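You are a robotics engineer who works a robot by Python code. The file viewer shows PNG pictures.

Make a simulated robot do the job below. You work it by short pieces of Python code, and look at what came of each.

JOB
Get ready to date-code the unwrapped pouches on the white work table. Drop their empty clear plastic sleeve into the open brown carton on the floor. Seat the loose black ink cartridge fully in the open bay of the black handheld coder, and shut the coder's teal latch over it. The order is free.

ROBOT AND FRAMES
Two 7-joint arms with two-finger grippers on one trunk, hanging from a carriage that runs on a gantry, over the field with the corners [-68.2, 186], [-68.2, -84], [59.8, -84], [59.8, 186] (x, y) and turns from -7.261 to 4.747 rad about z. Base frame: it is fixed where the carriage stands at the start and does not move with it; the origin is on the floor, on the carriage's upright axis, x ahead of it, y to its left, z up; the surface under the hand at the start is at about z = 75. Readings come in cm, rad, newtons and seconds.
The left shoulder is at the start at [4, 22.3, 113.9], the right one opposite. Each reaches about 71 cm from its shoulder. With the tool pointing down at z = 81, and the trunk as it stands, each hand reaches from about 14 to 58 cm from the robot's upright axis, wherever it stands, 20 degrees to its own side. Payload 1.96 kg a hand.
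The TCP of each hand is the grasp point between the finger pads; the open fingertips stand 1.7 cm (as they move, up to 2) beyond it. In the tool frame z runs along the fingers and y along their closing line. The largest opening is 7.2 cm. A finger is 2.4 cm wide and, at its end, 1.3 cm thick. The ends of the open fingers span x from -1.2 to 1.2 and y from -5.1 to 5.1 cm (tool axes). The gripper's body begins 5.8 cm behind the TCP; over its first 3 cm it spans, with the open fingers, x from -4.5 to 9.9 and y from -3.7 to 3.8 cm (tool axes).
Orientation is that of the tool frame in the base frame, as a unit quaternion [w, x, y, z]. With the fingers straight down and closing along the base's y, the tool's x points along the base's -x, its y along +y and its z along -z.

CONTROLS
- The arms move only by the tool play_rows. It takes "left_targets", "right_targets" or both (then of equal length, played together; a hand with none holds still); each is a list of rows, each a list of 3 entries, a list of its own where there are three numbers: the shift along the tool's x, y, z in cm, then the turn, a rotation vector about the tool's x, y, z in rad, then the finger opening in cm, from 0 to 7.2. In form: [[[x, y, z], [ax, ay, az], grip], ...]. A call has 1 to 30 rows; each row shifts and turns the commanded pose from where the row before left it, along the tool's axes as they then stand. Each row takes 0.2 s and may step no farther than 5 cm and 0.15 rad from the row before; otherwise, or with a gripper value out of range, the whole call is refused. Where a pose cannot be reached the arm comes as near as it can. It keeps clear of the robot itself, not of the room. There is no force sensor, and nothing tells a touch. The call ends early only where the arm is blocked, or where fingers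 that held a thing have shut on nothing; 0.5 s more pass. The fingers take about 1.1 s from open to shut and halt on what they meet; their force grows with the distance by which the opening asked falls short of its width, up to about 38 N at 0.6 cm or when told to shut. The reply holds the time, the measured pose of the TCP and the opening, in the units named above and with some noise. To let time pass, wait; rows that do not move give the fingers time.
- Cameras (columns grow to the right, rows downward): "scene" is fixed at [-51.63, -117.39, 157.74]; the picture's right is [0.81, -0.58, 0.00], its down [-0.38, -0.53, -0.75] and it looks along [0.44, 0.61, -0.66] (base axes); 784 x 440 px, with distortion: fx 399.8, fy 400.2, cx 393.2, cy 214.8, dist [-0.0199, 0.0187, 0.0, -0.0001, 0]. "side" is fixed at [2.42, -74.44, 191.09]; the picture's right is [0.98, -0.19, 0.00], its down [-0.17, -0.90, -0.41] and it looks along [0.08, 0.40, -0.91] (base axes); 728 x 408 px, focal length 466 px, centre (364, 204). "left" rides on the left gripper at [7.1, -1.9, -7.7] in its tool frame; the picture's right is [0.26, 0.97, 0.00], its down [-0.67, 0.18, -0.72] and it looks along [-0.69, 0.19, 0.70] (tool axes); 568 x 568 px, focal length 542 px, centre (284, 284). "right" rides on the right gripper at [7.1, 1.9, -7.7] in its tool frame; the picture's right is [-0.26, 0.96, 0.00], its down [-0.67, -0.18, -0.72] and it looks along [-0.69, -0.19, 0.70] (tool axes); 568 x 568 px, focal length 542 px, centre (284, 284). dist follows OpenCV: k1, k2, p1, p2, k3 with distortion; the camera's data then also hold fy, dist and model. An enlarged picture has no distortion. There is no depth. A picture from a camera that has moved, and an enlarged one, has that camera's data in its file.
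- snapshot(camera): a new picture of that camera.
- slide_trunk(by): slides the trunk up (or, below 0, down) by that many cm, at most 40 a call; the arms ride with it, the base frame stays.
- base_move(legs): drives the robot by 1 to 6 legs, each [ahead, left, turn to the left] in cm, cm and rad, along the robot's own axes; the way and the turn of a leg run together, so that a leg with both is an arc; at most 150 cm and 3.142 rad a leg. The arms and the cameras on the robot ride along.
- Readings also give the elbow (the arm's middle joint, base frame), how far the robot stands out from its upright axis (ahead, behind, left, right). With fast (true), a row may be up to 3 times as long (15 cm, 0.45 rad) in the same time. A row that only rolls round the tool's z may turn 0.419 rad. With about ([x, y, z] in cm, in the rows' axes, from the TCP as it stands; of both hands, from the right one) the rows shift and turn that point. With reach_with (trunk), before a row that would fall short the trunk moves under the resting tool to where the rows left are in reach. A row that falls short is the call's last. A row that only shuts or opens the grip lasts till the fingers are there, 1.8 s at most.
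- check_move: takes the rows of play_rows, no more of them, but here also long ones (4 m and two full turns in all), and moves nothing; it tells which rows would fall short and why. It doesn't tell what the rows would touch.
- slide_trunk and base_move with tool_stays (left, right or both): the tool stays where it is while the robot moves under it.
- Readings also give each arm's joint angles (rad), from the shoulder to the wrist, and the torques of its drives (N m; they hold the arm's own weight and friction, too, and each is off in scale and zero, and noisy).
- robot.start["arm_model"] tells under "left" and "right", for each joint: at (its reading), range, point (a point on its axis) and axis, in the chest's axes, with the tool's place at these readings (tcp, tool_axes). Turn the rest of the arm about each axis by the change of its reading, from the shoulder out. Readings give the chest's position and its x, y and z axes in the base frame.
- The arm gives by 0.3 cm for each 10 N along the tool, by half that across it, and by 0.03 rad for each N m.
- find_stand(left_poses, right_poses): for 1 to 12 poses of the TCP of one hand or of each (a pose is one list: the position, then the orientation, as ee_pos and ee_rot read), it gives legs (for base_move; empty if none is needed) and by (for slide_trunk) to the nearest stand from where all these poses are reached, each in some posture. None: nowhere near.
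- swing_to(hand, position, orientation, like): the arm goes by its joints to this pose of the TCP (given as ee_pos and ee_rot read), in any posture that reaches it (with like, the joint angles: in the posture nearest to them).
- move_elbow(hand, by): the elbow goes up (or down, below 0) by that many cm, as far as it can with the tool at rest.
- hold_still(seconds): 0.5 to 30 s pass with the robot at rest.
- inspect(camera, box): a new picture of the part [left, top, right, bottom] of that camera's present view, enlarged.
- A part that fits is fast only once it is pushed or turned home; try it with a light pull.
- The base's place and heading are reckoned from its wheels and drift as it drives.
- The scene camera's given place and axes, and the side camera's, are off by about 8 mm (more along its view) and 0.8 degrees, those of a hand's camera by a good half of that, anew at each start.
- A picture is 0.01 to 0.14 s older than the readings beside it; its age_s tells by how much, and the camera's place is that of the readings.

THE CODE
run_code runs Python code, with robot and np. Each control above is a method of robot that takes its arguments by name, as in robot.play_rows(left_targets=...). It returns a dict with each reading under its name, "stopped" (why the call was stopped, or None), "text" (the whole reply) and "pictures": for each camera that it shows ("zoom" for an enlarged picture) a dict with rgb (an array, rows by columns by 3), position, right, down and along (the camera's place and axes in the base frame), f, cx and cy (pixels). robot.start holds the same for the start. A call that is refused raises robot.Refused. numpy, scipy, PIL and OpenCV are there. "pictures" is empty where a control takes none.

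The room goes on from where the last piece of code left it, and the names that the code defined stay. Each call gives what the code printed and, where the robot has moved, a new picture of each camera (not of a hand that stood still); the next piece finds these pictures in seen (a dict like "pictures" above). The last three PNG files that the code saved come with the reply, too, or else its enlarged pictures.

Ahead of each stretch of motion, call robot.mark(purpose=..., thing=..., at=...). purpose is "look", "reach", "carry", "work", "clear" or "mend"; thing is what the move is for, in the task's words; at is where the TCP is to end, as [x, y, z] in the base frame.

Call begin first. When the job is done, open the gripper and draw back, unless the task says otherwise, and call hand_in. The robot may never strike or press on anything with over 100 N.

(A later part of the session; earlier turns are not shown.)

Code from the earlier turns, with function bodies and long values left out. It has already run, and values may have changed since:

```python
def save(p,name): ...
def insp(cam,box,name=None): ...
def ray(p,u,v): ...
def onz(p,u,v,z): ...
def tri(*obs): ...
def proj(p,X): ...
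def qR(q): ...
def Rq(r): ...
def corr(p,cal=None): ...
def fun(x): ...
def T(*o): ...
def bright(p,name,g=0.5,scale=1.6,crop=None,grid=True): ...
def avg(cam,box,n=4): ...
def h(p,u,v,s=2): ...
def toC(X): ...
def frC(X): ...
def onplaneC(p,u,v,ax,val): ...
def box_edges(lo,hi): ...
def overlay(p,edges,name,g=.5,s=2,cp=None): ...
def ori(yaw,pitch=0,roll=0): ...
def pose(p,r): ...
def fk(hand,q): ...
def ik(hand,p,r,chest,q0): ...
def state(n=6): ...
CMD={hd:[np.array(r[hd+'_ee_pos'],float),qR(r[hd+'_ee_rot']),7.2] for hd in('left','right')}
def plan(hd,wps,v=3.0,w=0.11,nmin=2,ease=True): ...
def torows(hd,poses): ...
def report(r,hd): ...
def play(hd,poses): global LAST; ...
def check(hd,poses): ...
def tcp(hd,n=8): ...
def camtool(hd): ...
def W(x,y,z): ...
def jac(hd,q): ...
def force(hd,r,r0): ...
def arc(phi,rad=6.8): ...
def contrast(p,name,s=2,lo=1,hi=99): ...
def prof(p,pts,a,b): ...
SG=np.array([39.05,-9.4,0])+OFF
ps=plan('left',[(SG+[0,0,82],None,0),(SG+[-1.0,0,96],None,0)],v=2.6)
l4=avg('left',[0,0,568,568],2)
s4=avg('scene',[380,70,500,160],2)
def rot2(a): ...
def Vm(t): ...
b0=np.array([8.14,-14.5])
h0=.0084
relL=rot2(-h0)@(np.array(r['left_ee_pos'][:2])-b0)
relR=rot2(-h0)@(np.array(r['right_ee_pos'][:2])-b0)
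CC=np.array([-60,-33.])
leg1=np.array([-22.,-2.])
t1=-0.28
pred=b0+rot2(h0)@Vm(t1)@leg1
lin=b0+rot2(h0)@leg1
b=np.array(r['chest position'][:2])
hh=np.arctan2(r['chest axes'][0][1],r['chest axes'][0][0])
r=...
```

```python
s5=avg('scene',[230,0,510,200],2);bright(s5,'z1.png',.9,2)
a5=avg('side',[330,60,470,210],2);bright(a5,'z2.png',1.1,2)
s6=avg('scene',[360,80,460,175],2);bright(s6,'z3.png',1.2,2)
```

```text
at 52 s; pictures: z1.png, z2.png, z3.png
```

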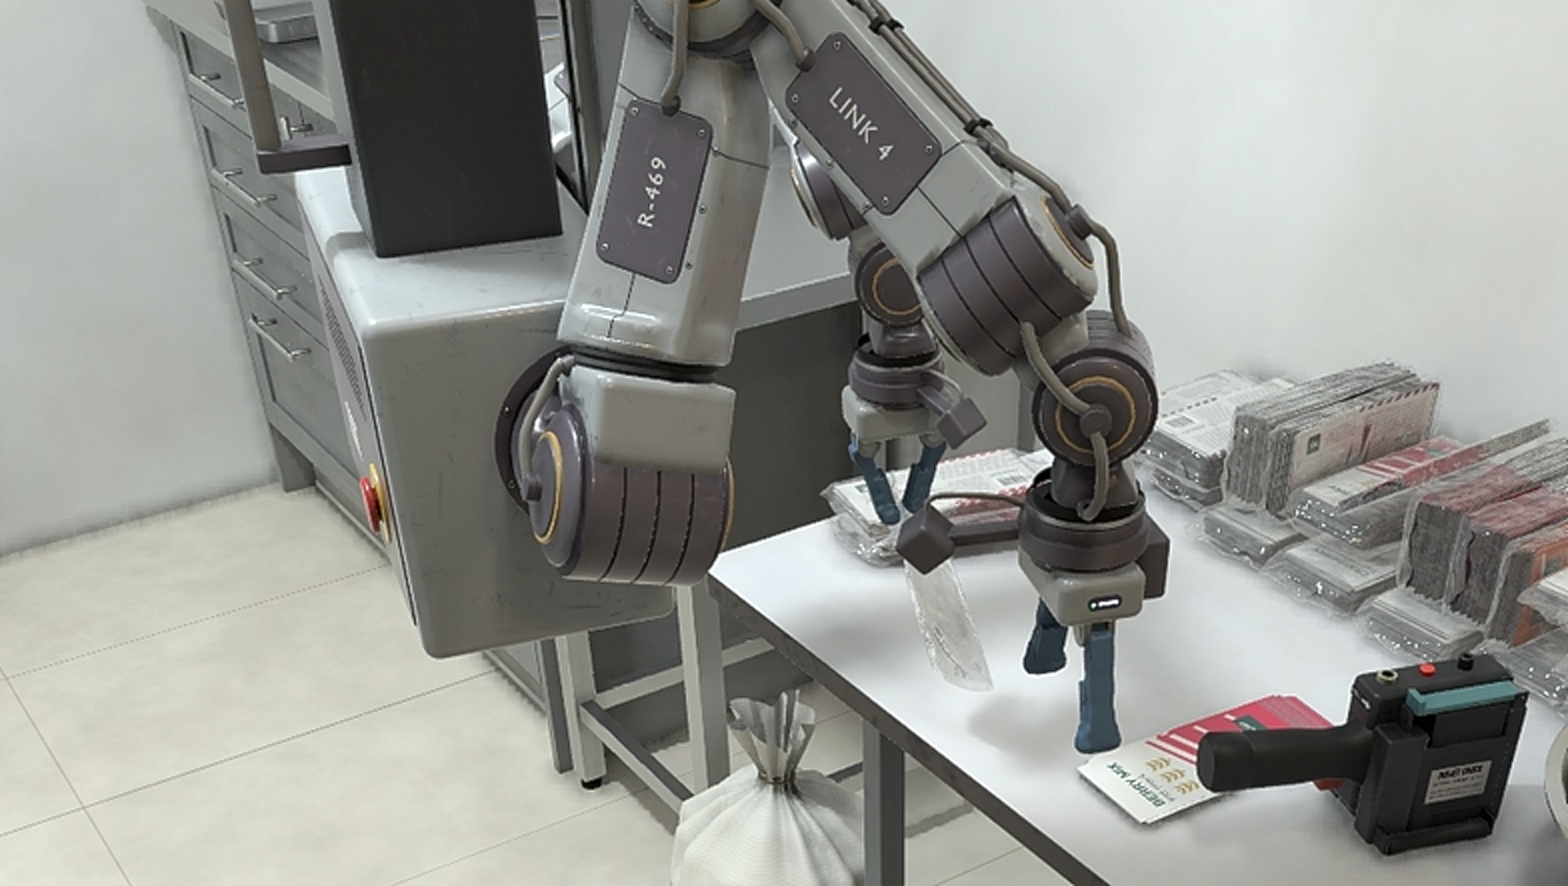

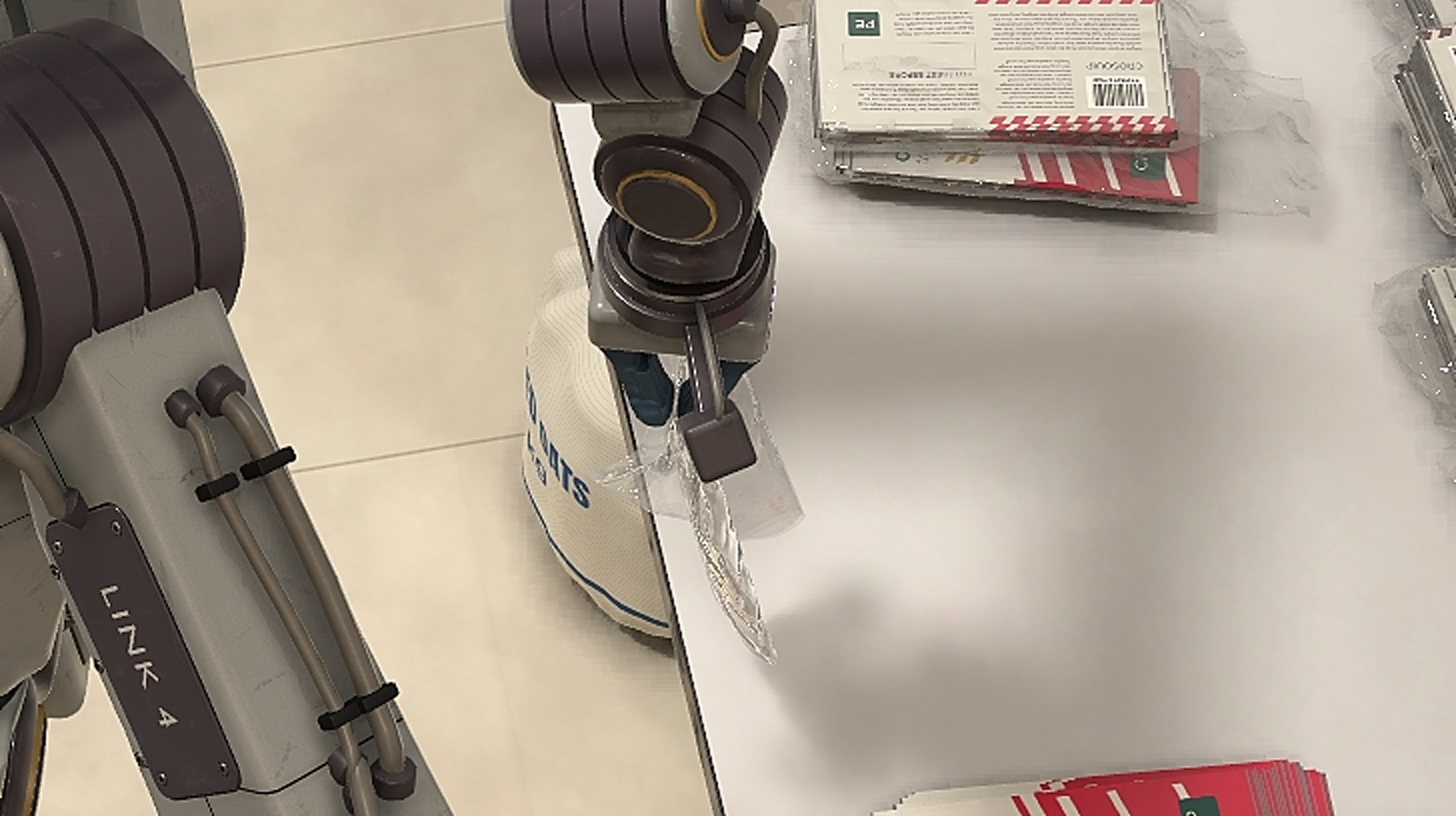

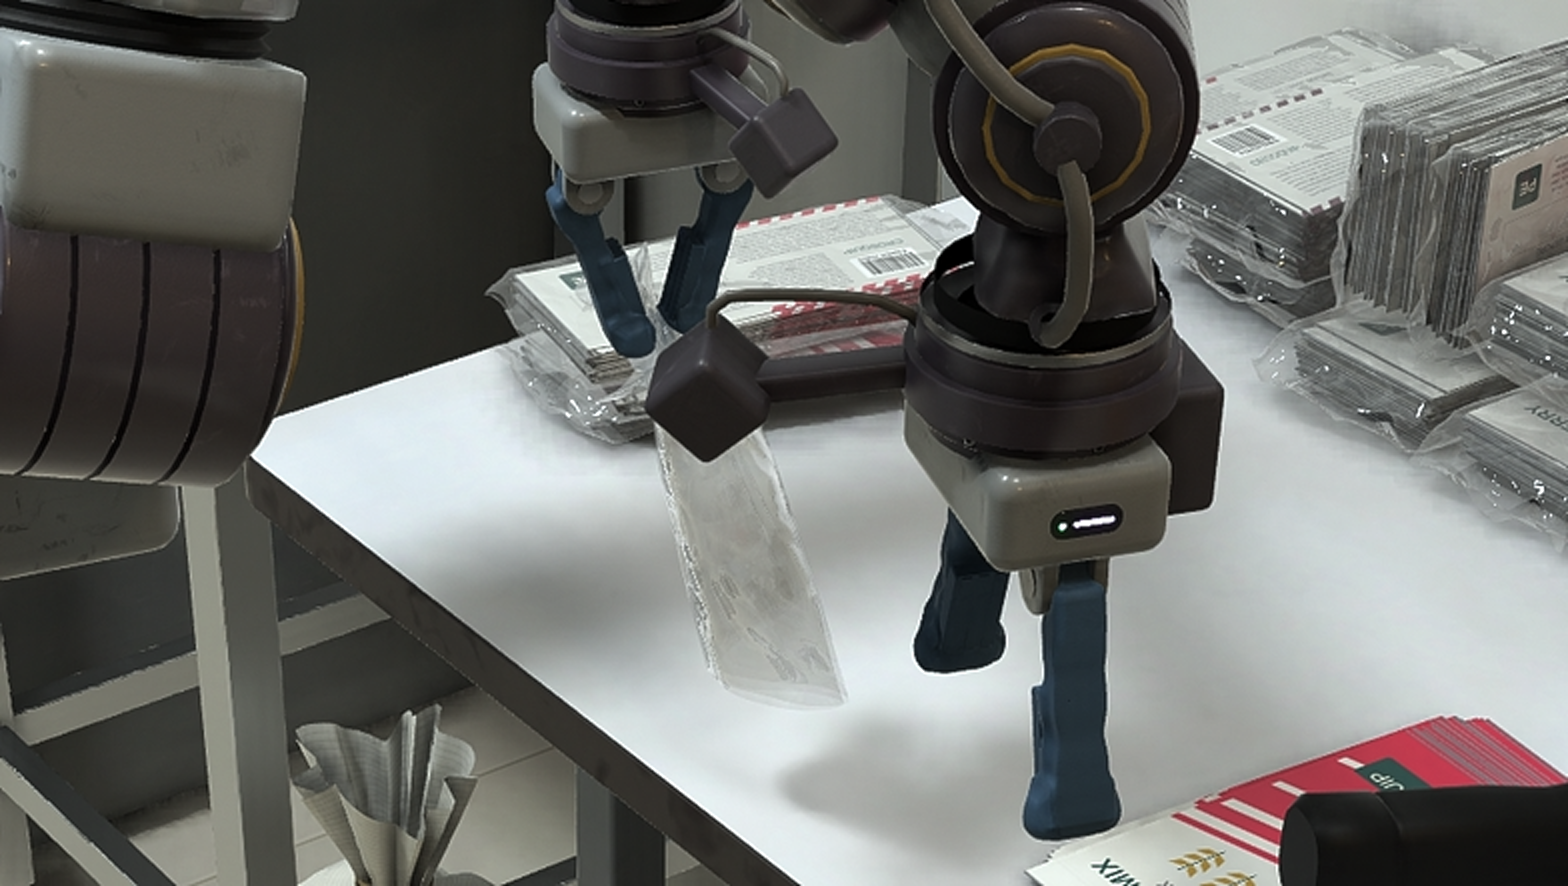

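```python
print('tail',T(h(a5,773,661),h(s6,845,702)))
hf=np.radians(-105);t2=hf-hh;b1=CC-rot2(hf)@(relL+[3.0,-1])
leg2=np.linalg.solve(Vm(t2),rot2(-hh)@(b1-b));print(b1,leg2,t2)
dmin=1e9
for s in np.linspace(0,1,11):
    bb=b+rot2(hh)@Vm(t2*s)@leg2*s;Rm=rot2(hh+t2*s);Rr=bb+Rm@relR
    dmin=min(dmin,np.linalg.norm(Rr-[-98,-37.3]),np.linalg.norm(Rr-[-66,-68]))
print('clearance',dmin)
if dmin>13:
    robot.mark(purpose='carry',thing='empty clear plastic sleeve',at=[-58.3,-30.4,48])
    r=robot.base_move(legs=[[float(leg2[0]),float(leg2[1]),float(t2)]])
    print(r['text'])
```

```text
tail (array([ 23.969, -22.956,  81.413]), array([0.008, 0.008]))
[-55.304  -0.029] [-38.463 -34.562] -1.5932195734312262
clearance 14.018106312681764
time_s: 57.1
left_ee_pos: [-59.86, -30.15, 96.35]
left_ee_rot: [0.002, 0.208, 0.978, -0.012]
left_gripper_width: 0.17
left_joint angles: [2.143, 0.204, 1.223, 2.04, 1.129, -0.382, 1.749]
left_joint torques: [9.48, 3.25, 4.99, -2.2, -0.04, 0.2, 0.06]
left_elbow: [-39.51, -32.81, 127.23]
right_ee_pos: [-95.12, -11.94, 103.86]
right_ee_rot: [-0.001, 0.844, 0.536, 0.0]
right_gripper_width: 7.18
right_joint angles: [2.868, -0.257, -0.812, 2.351, -0.503, -0.714, -0.332]
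right_joint torques: [5.51, -2.25, -1.54, -3.89, 0.09, -0.04, 0.03]
right_elbow: [-75.17, -5.71, 137.78]
trunk travel left (down, up): [-46.2, 37.8]
robot x, y, heading: [-54.32, 0.44, -1.915]
stands out: [34.5, 9.4, 31.5, 39.4]
chest position: [-54.35, 0.45, 113.71]
chest axes: [[-0.3373, -0.9414, 0.0002], [0.9414, -0.3373, 0.0003], [-0.0002, 0.0003, 1.0]]
cut short: leg 1
at 58 s; pictures: scene, right, left, side
```

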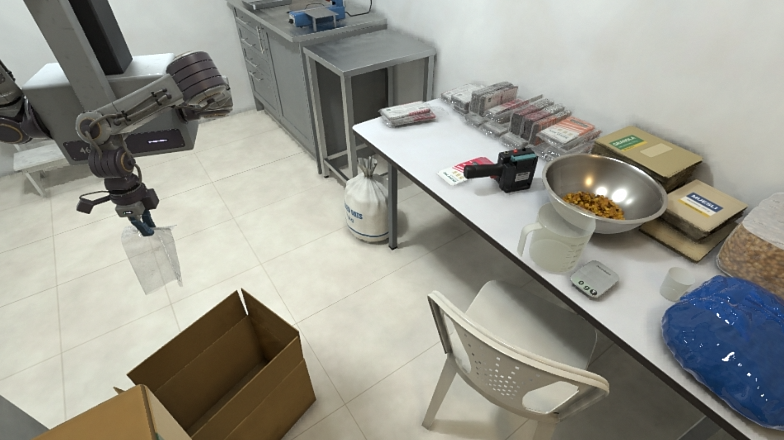

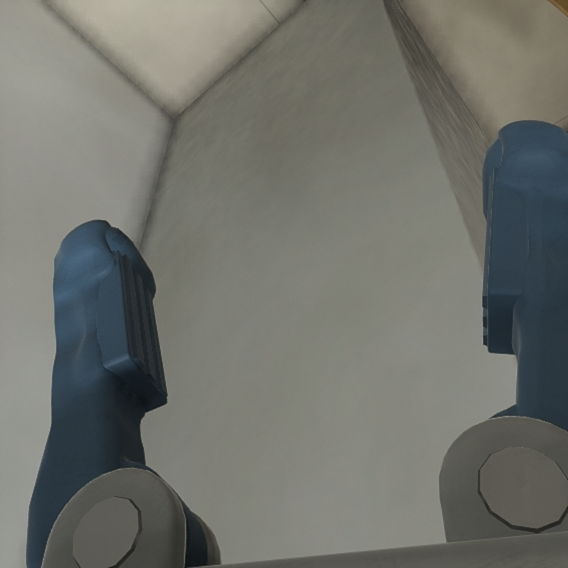

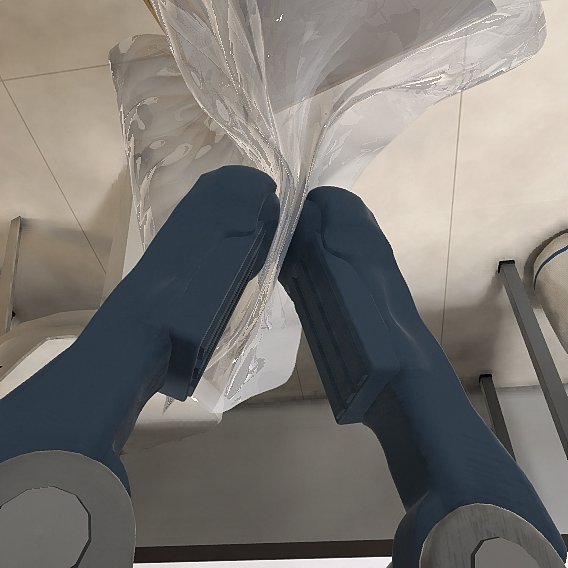

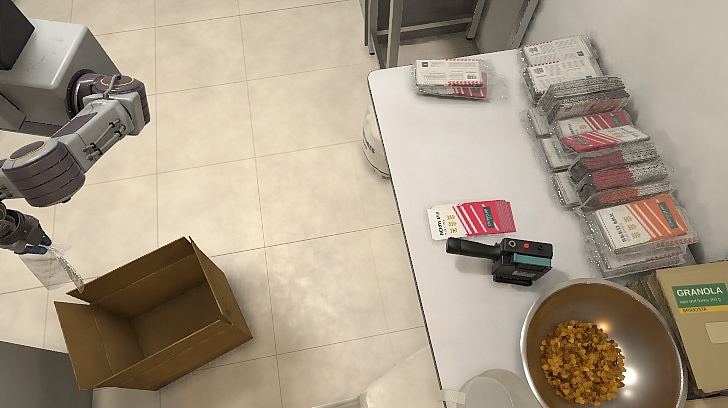

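```python
for c in('scene','side'): seen[c]['cam']=c
X,e=T((seen['scene'],147,233),(seen['side'],43,248));print('tips',X,e)
if np.linalg.norm(X[:2]-[-59,-30.5])<4:
    robot.mark(purpose='carry',thing='empty clear plastic sleeve',at=[-59.5,-30.5,45.5])
    r=robot.slide_trunk(by=-32);print(r['stopped'],r['left_ee_pos'],r['right_ee_pos'],r['left_gripper_width'])
    if not r['stopped']:
        CMD['left']=[np.array(r['left_ee_pos'],float),qR(r['left_ee_rot']),0]
        dxy=np.array([-59,-30.5])-X[:2]
        r=play('left',plan('left',[(CMD['left'][0]+np.r_[dxy,-19],None,0)],v=3.0))
    s7=avg('scene',[110,230,330,440],1);bright(s7,'z1.png',.7,1.6)
    a7=avg('side',[30,200,290,400],1);bright(a7,'z2.png',.7,1.6)
```

```text
tips [-60.165 -30.114  94.733] [0.146 0.146]
None [-59.72, -30.07, 64.52] [-94.99, -11.88, 71.87] 0.17
left t 65.9 stopped None pos [-58.7, -30.43, 45.48] err [-0.145  0.026 -0.04 ] ypr [-24.008  -0.51   -1.297] grip 0.17 
   q [1.681, 0.066, 0.867, 1.81, 0.876, 0.066, 1.611] tq [10.4, 1.1, 4.62, 0.06, -0.01, 0.26, 0.13]
at 68 s; pictures: scene, right, left, side, z1.png, z2.png
```

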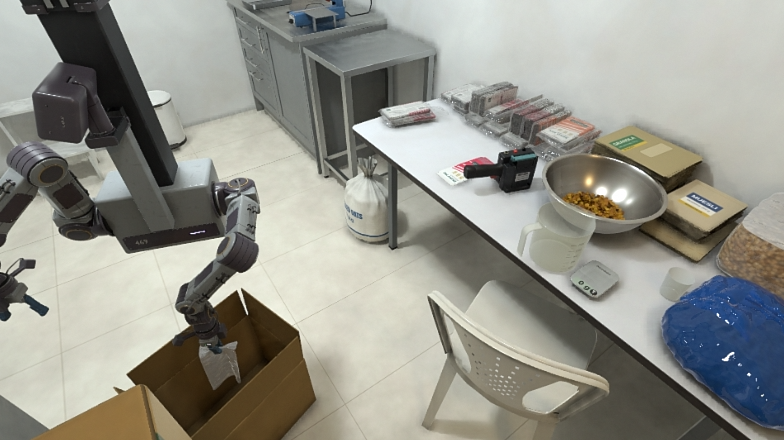

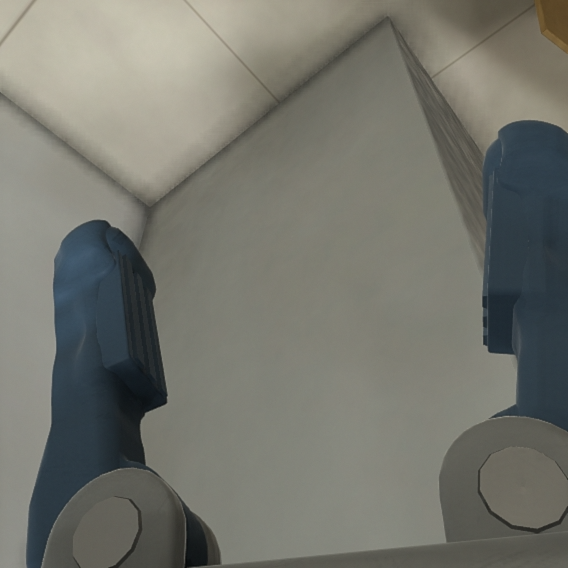

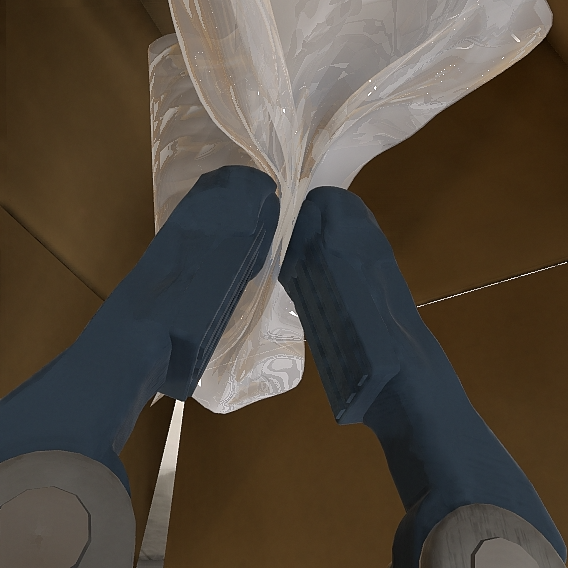

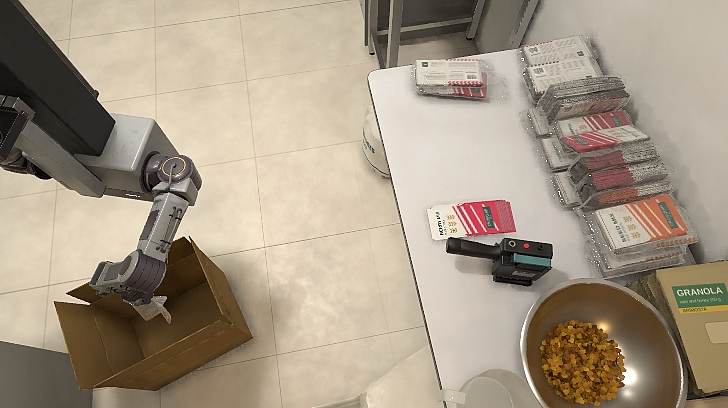

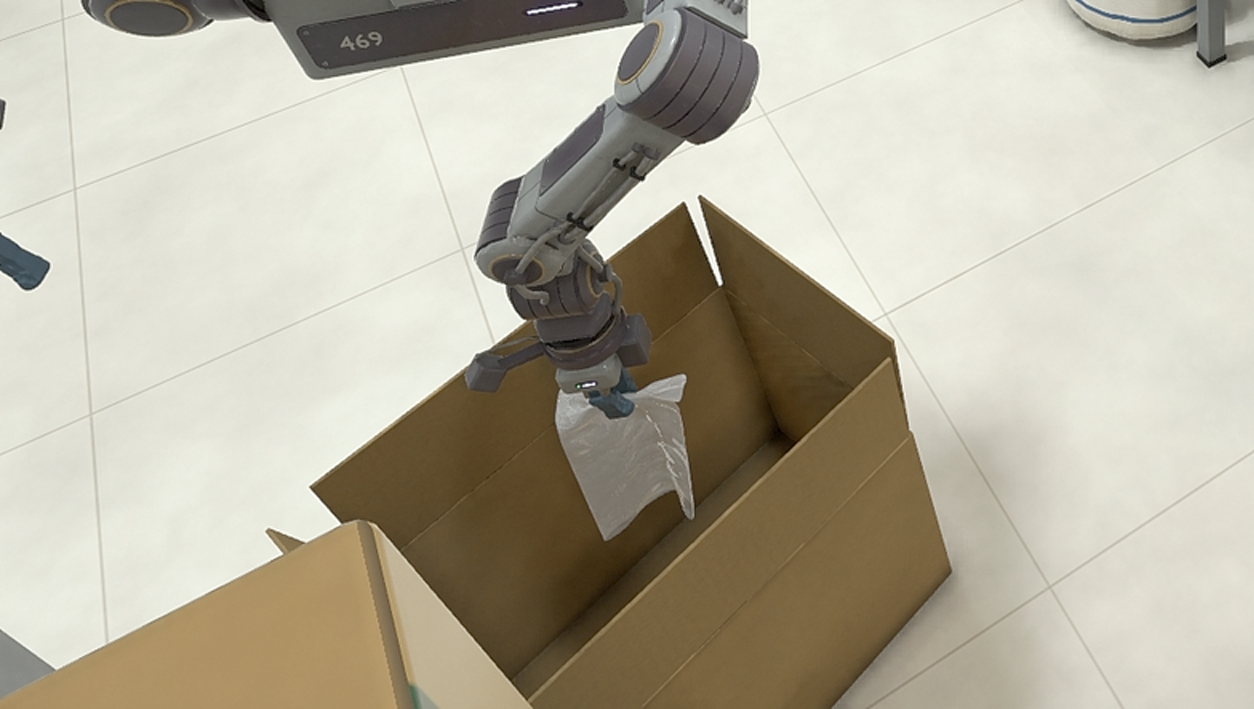

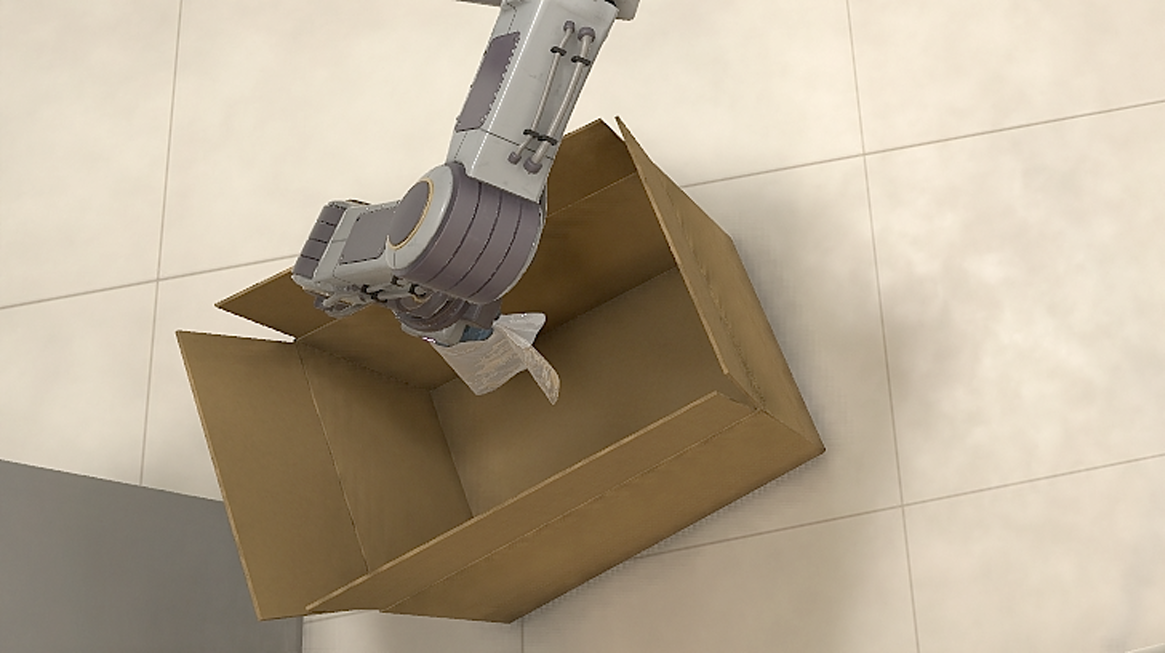

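```python
p,rr,_=CMD['left']
robot.mark(purpose='clear',thing='empty clear plastic sleeve',at=[float(t) for t in p+[0,0,22]])
r=play('left',[(p,rr,7.2)])
```

```text
left t 71.0 stopped None pos [-58.58, -30.47, 45.39] err [-0.025 -0.014 -0.13 ] ypr [-24.008  -0.51   -1.297] grip 7.15 
   q [1.679, 0.065, 0.867, 1.812, 0.876, 0.066, 1.613] tq [10.95, 1.55, 4.66, -0.14, 0.09, 0.19, 0.09]
at 72 s; pictures: scene, left, side
```

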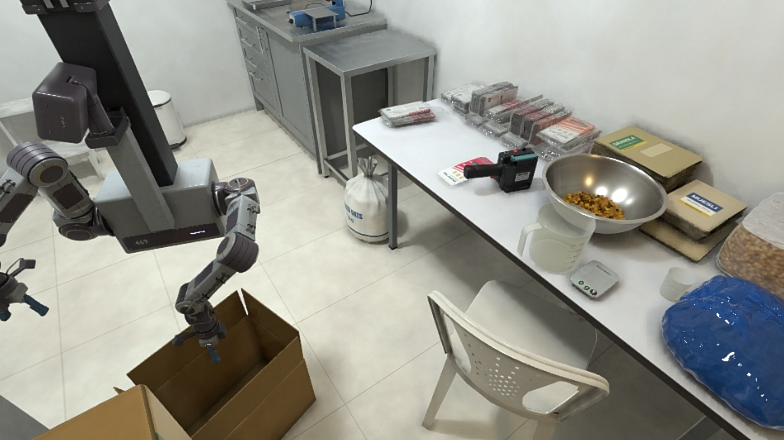

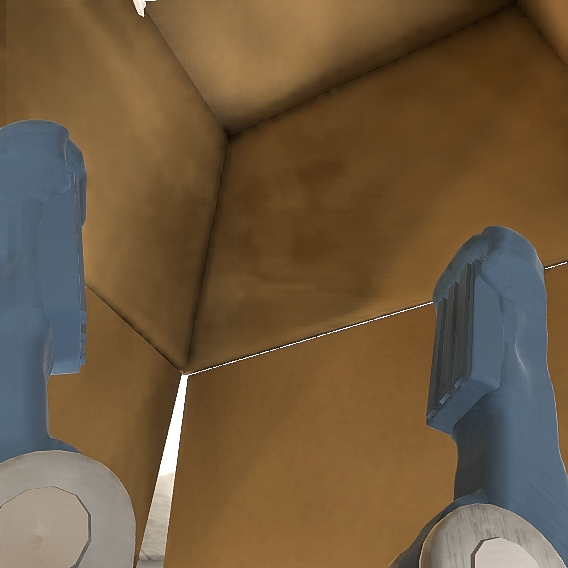

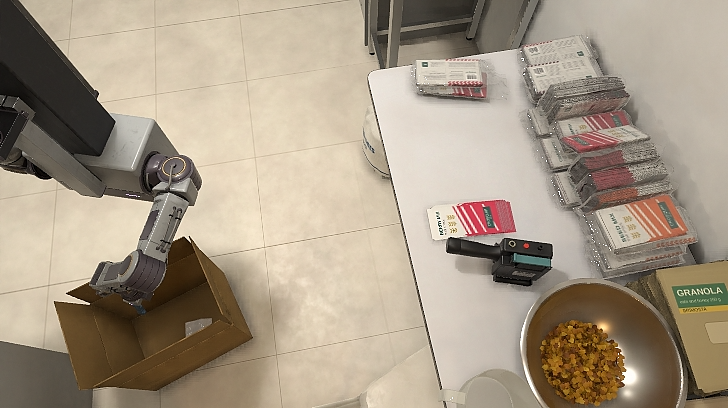

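```python
r=play('left',plan('left',[(p+[0,0,22],None,7.2)],v=3.5))
a8=avg('side',[30,225,290,400],1);bright(a8,'z1.png',.6,2)
B12=avg('scene',[490,125,560,195],1); bright(B12,'z2.png',.55,1.5)
a9=avg('side',[360,20,728,408],1); bright(a9,'z3.png',.9,2)
```

```text
left t 74.9 stopped None pos [-58.71, -30.61, 67.31] err [-0.155 -0.154 -0.21 ] ypr [-24.008  -0.51   -1.297] grip 7.15 
   q [2.224, 0.258, 1.25, 2.056, 1.155, -0.469, 1.719] tq [9.1, 2.37, 4.6, -2.9, 0.04, 0.23, 0.12]
at 75 s; pictures: scene, left, side, z1.png, z2.png, z3.png
```

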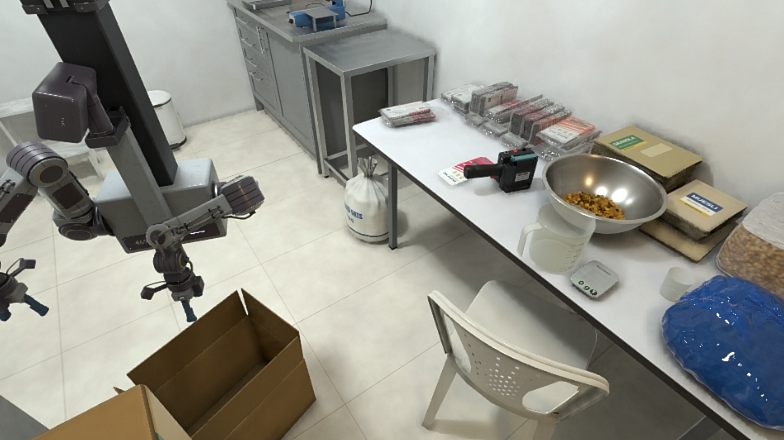

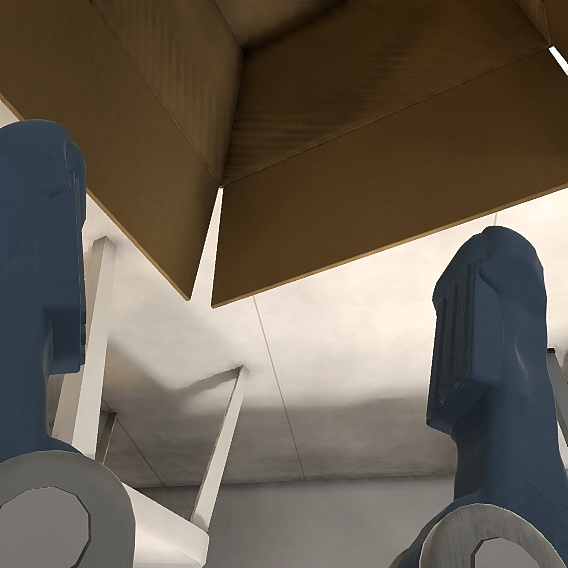

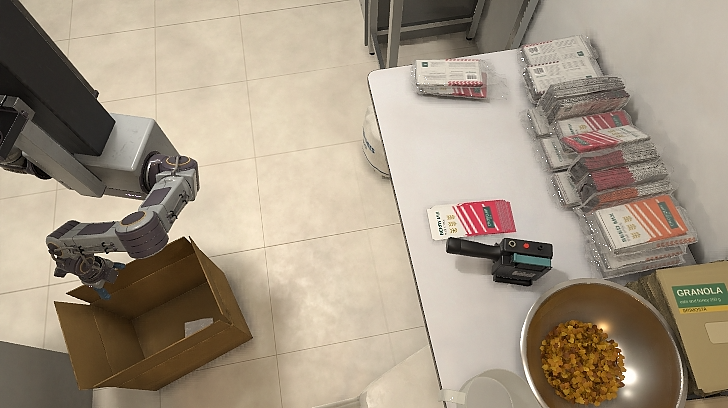

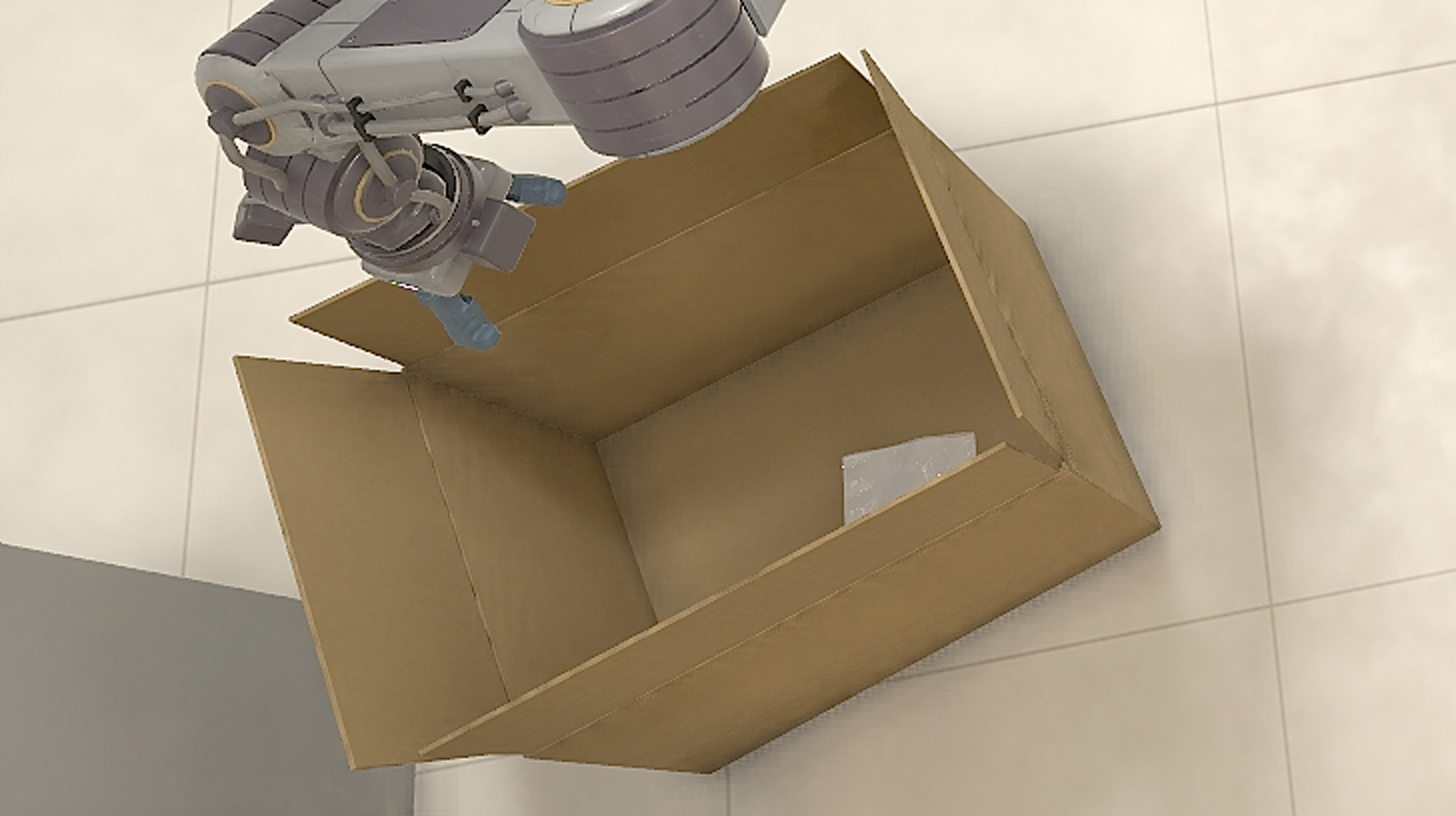

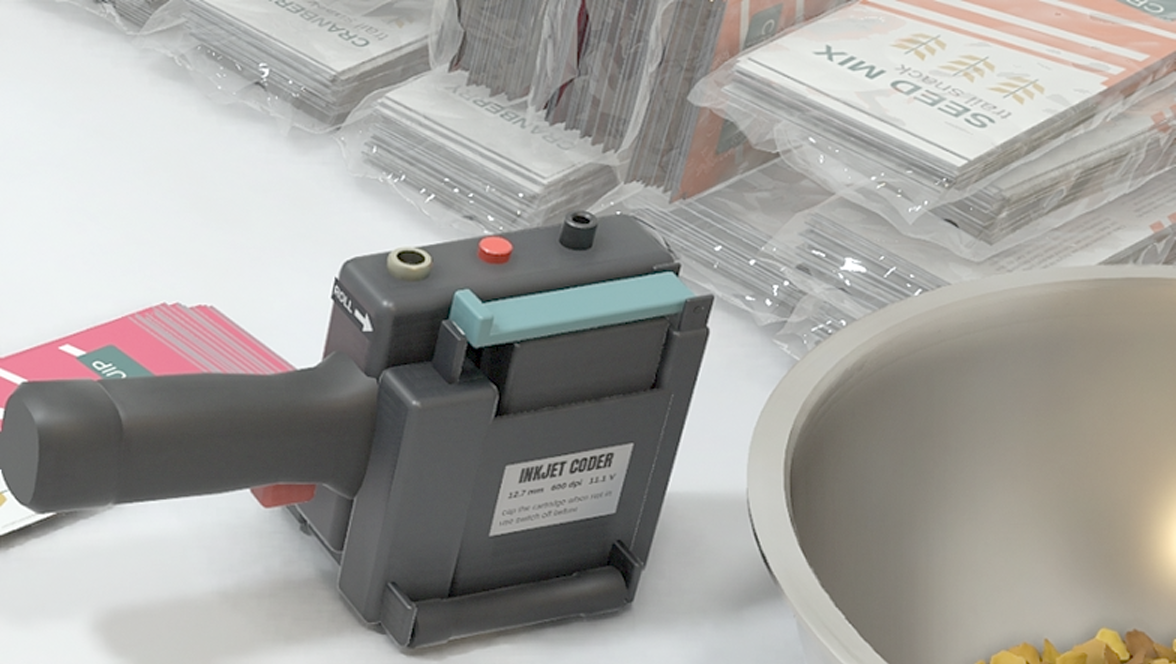

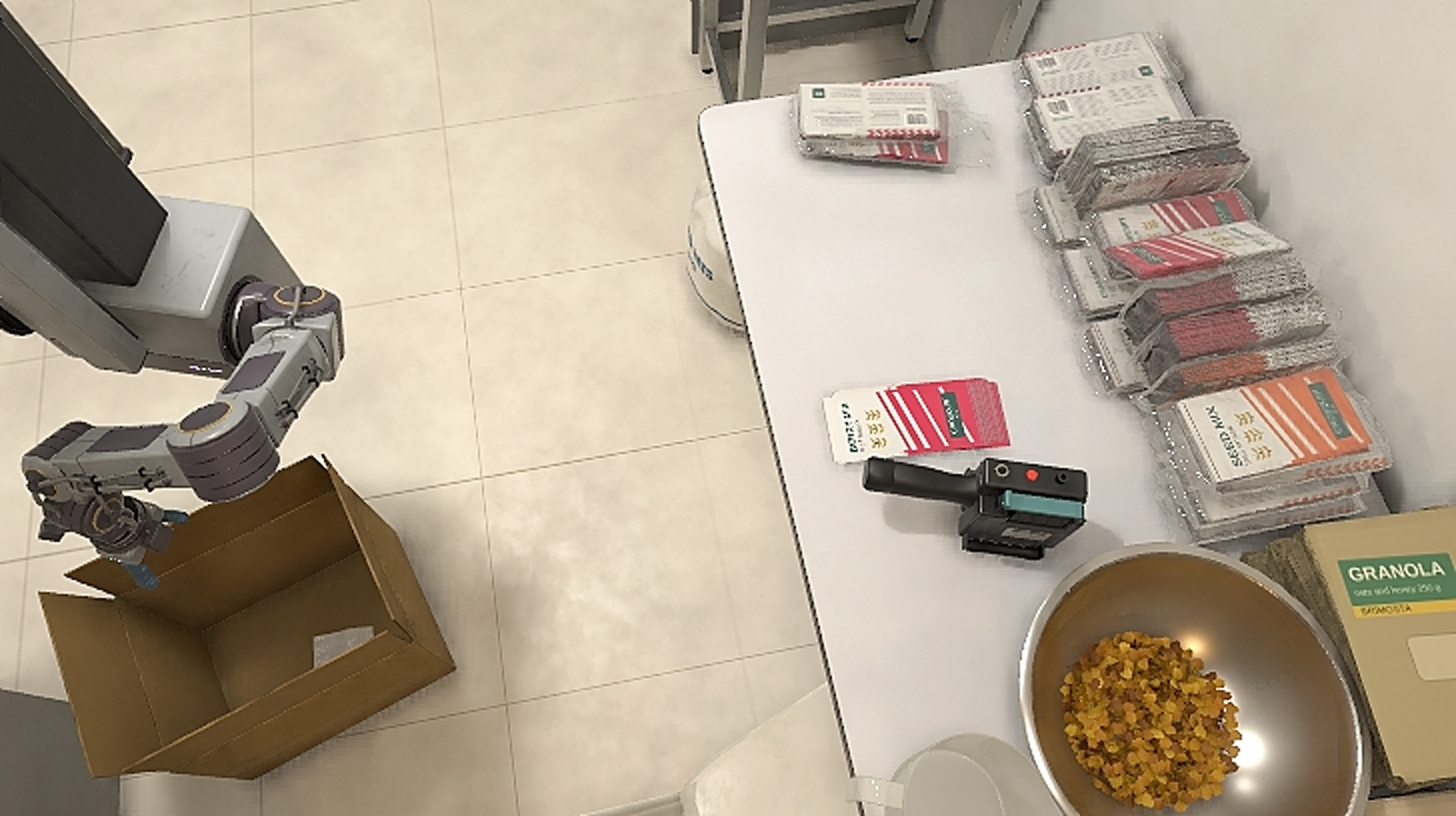

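Request:
hand_in()

```text
Handed in.
```

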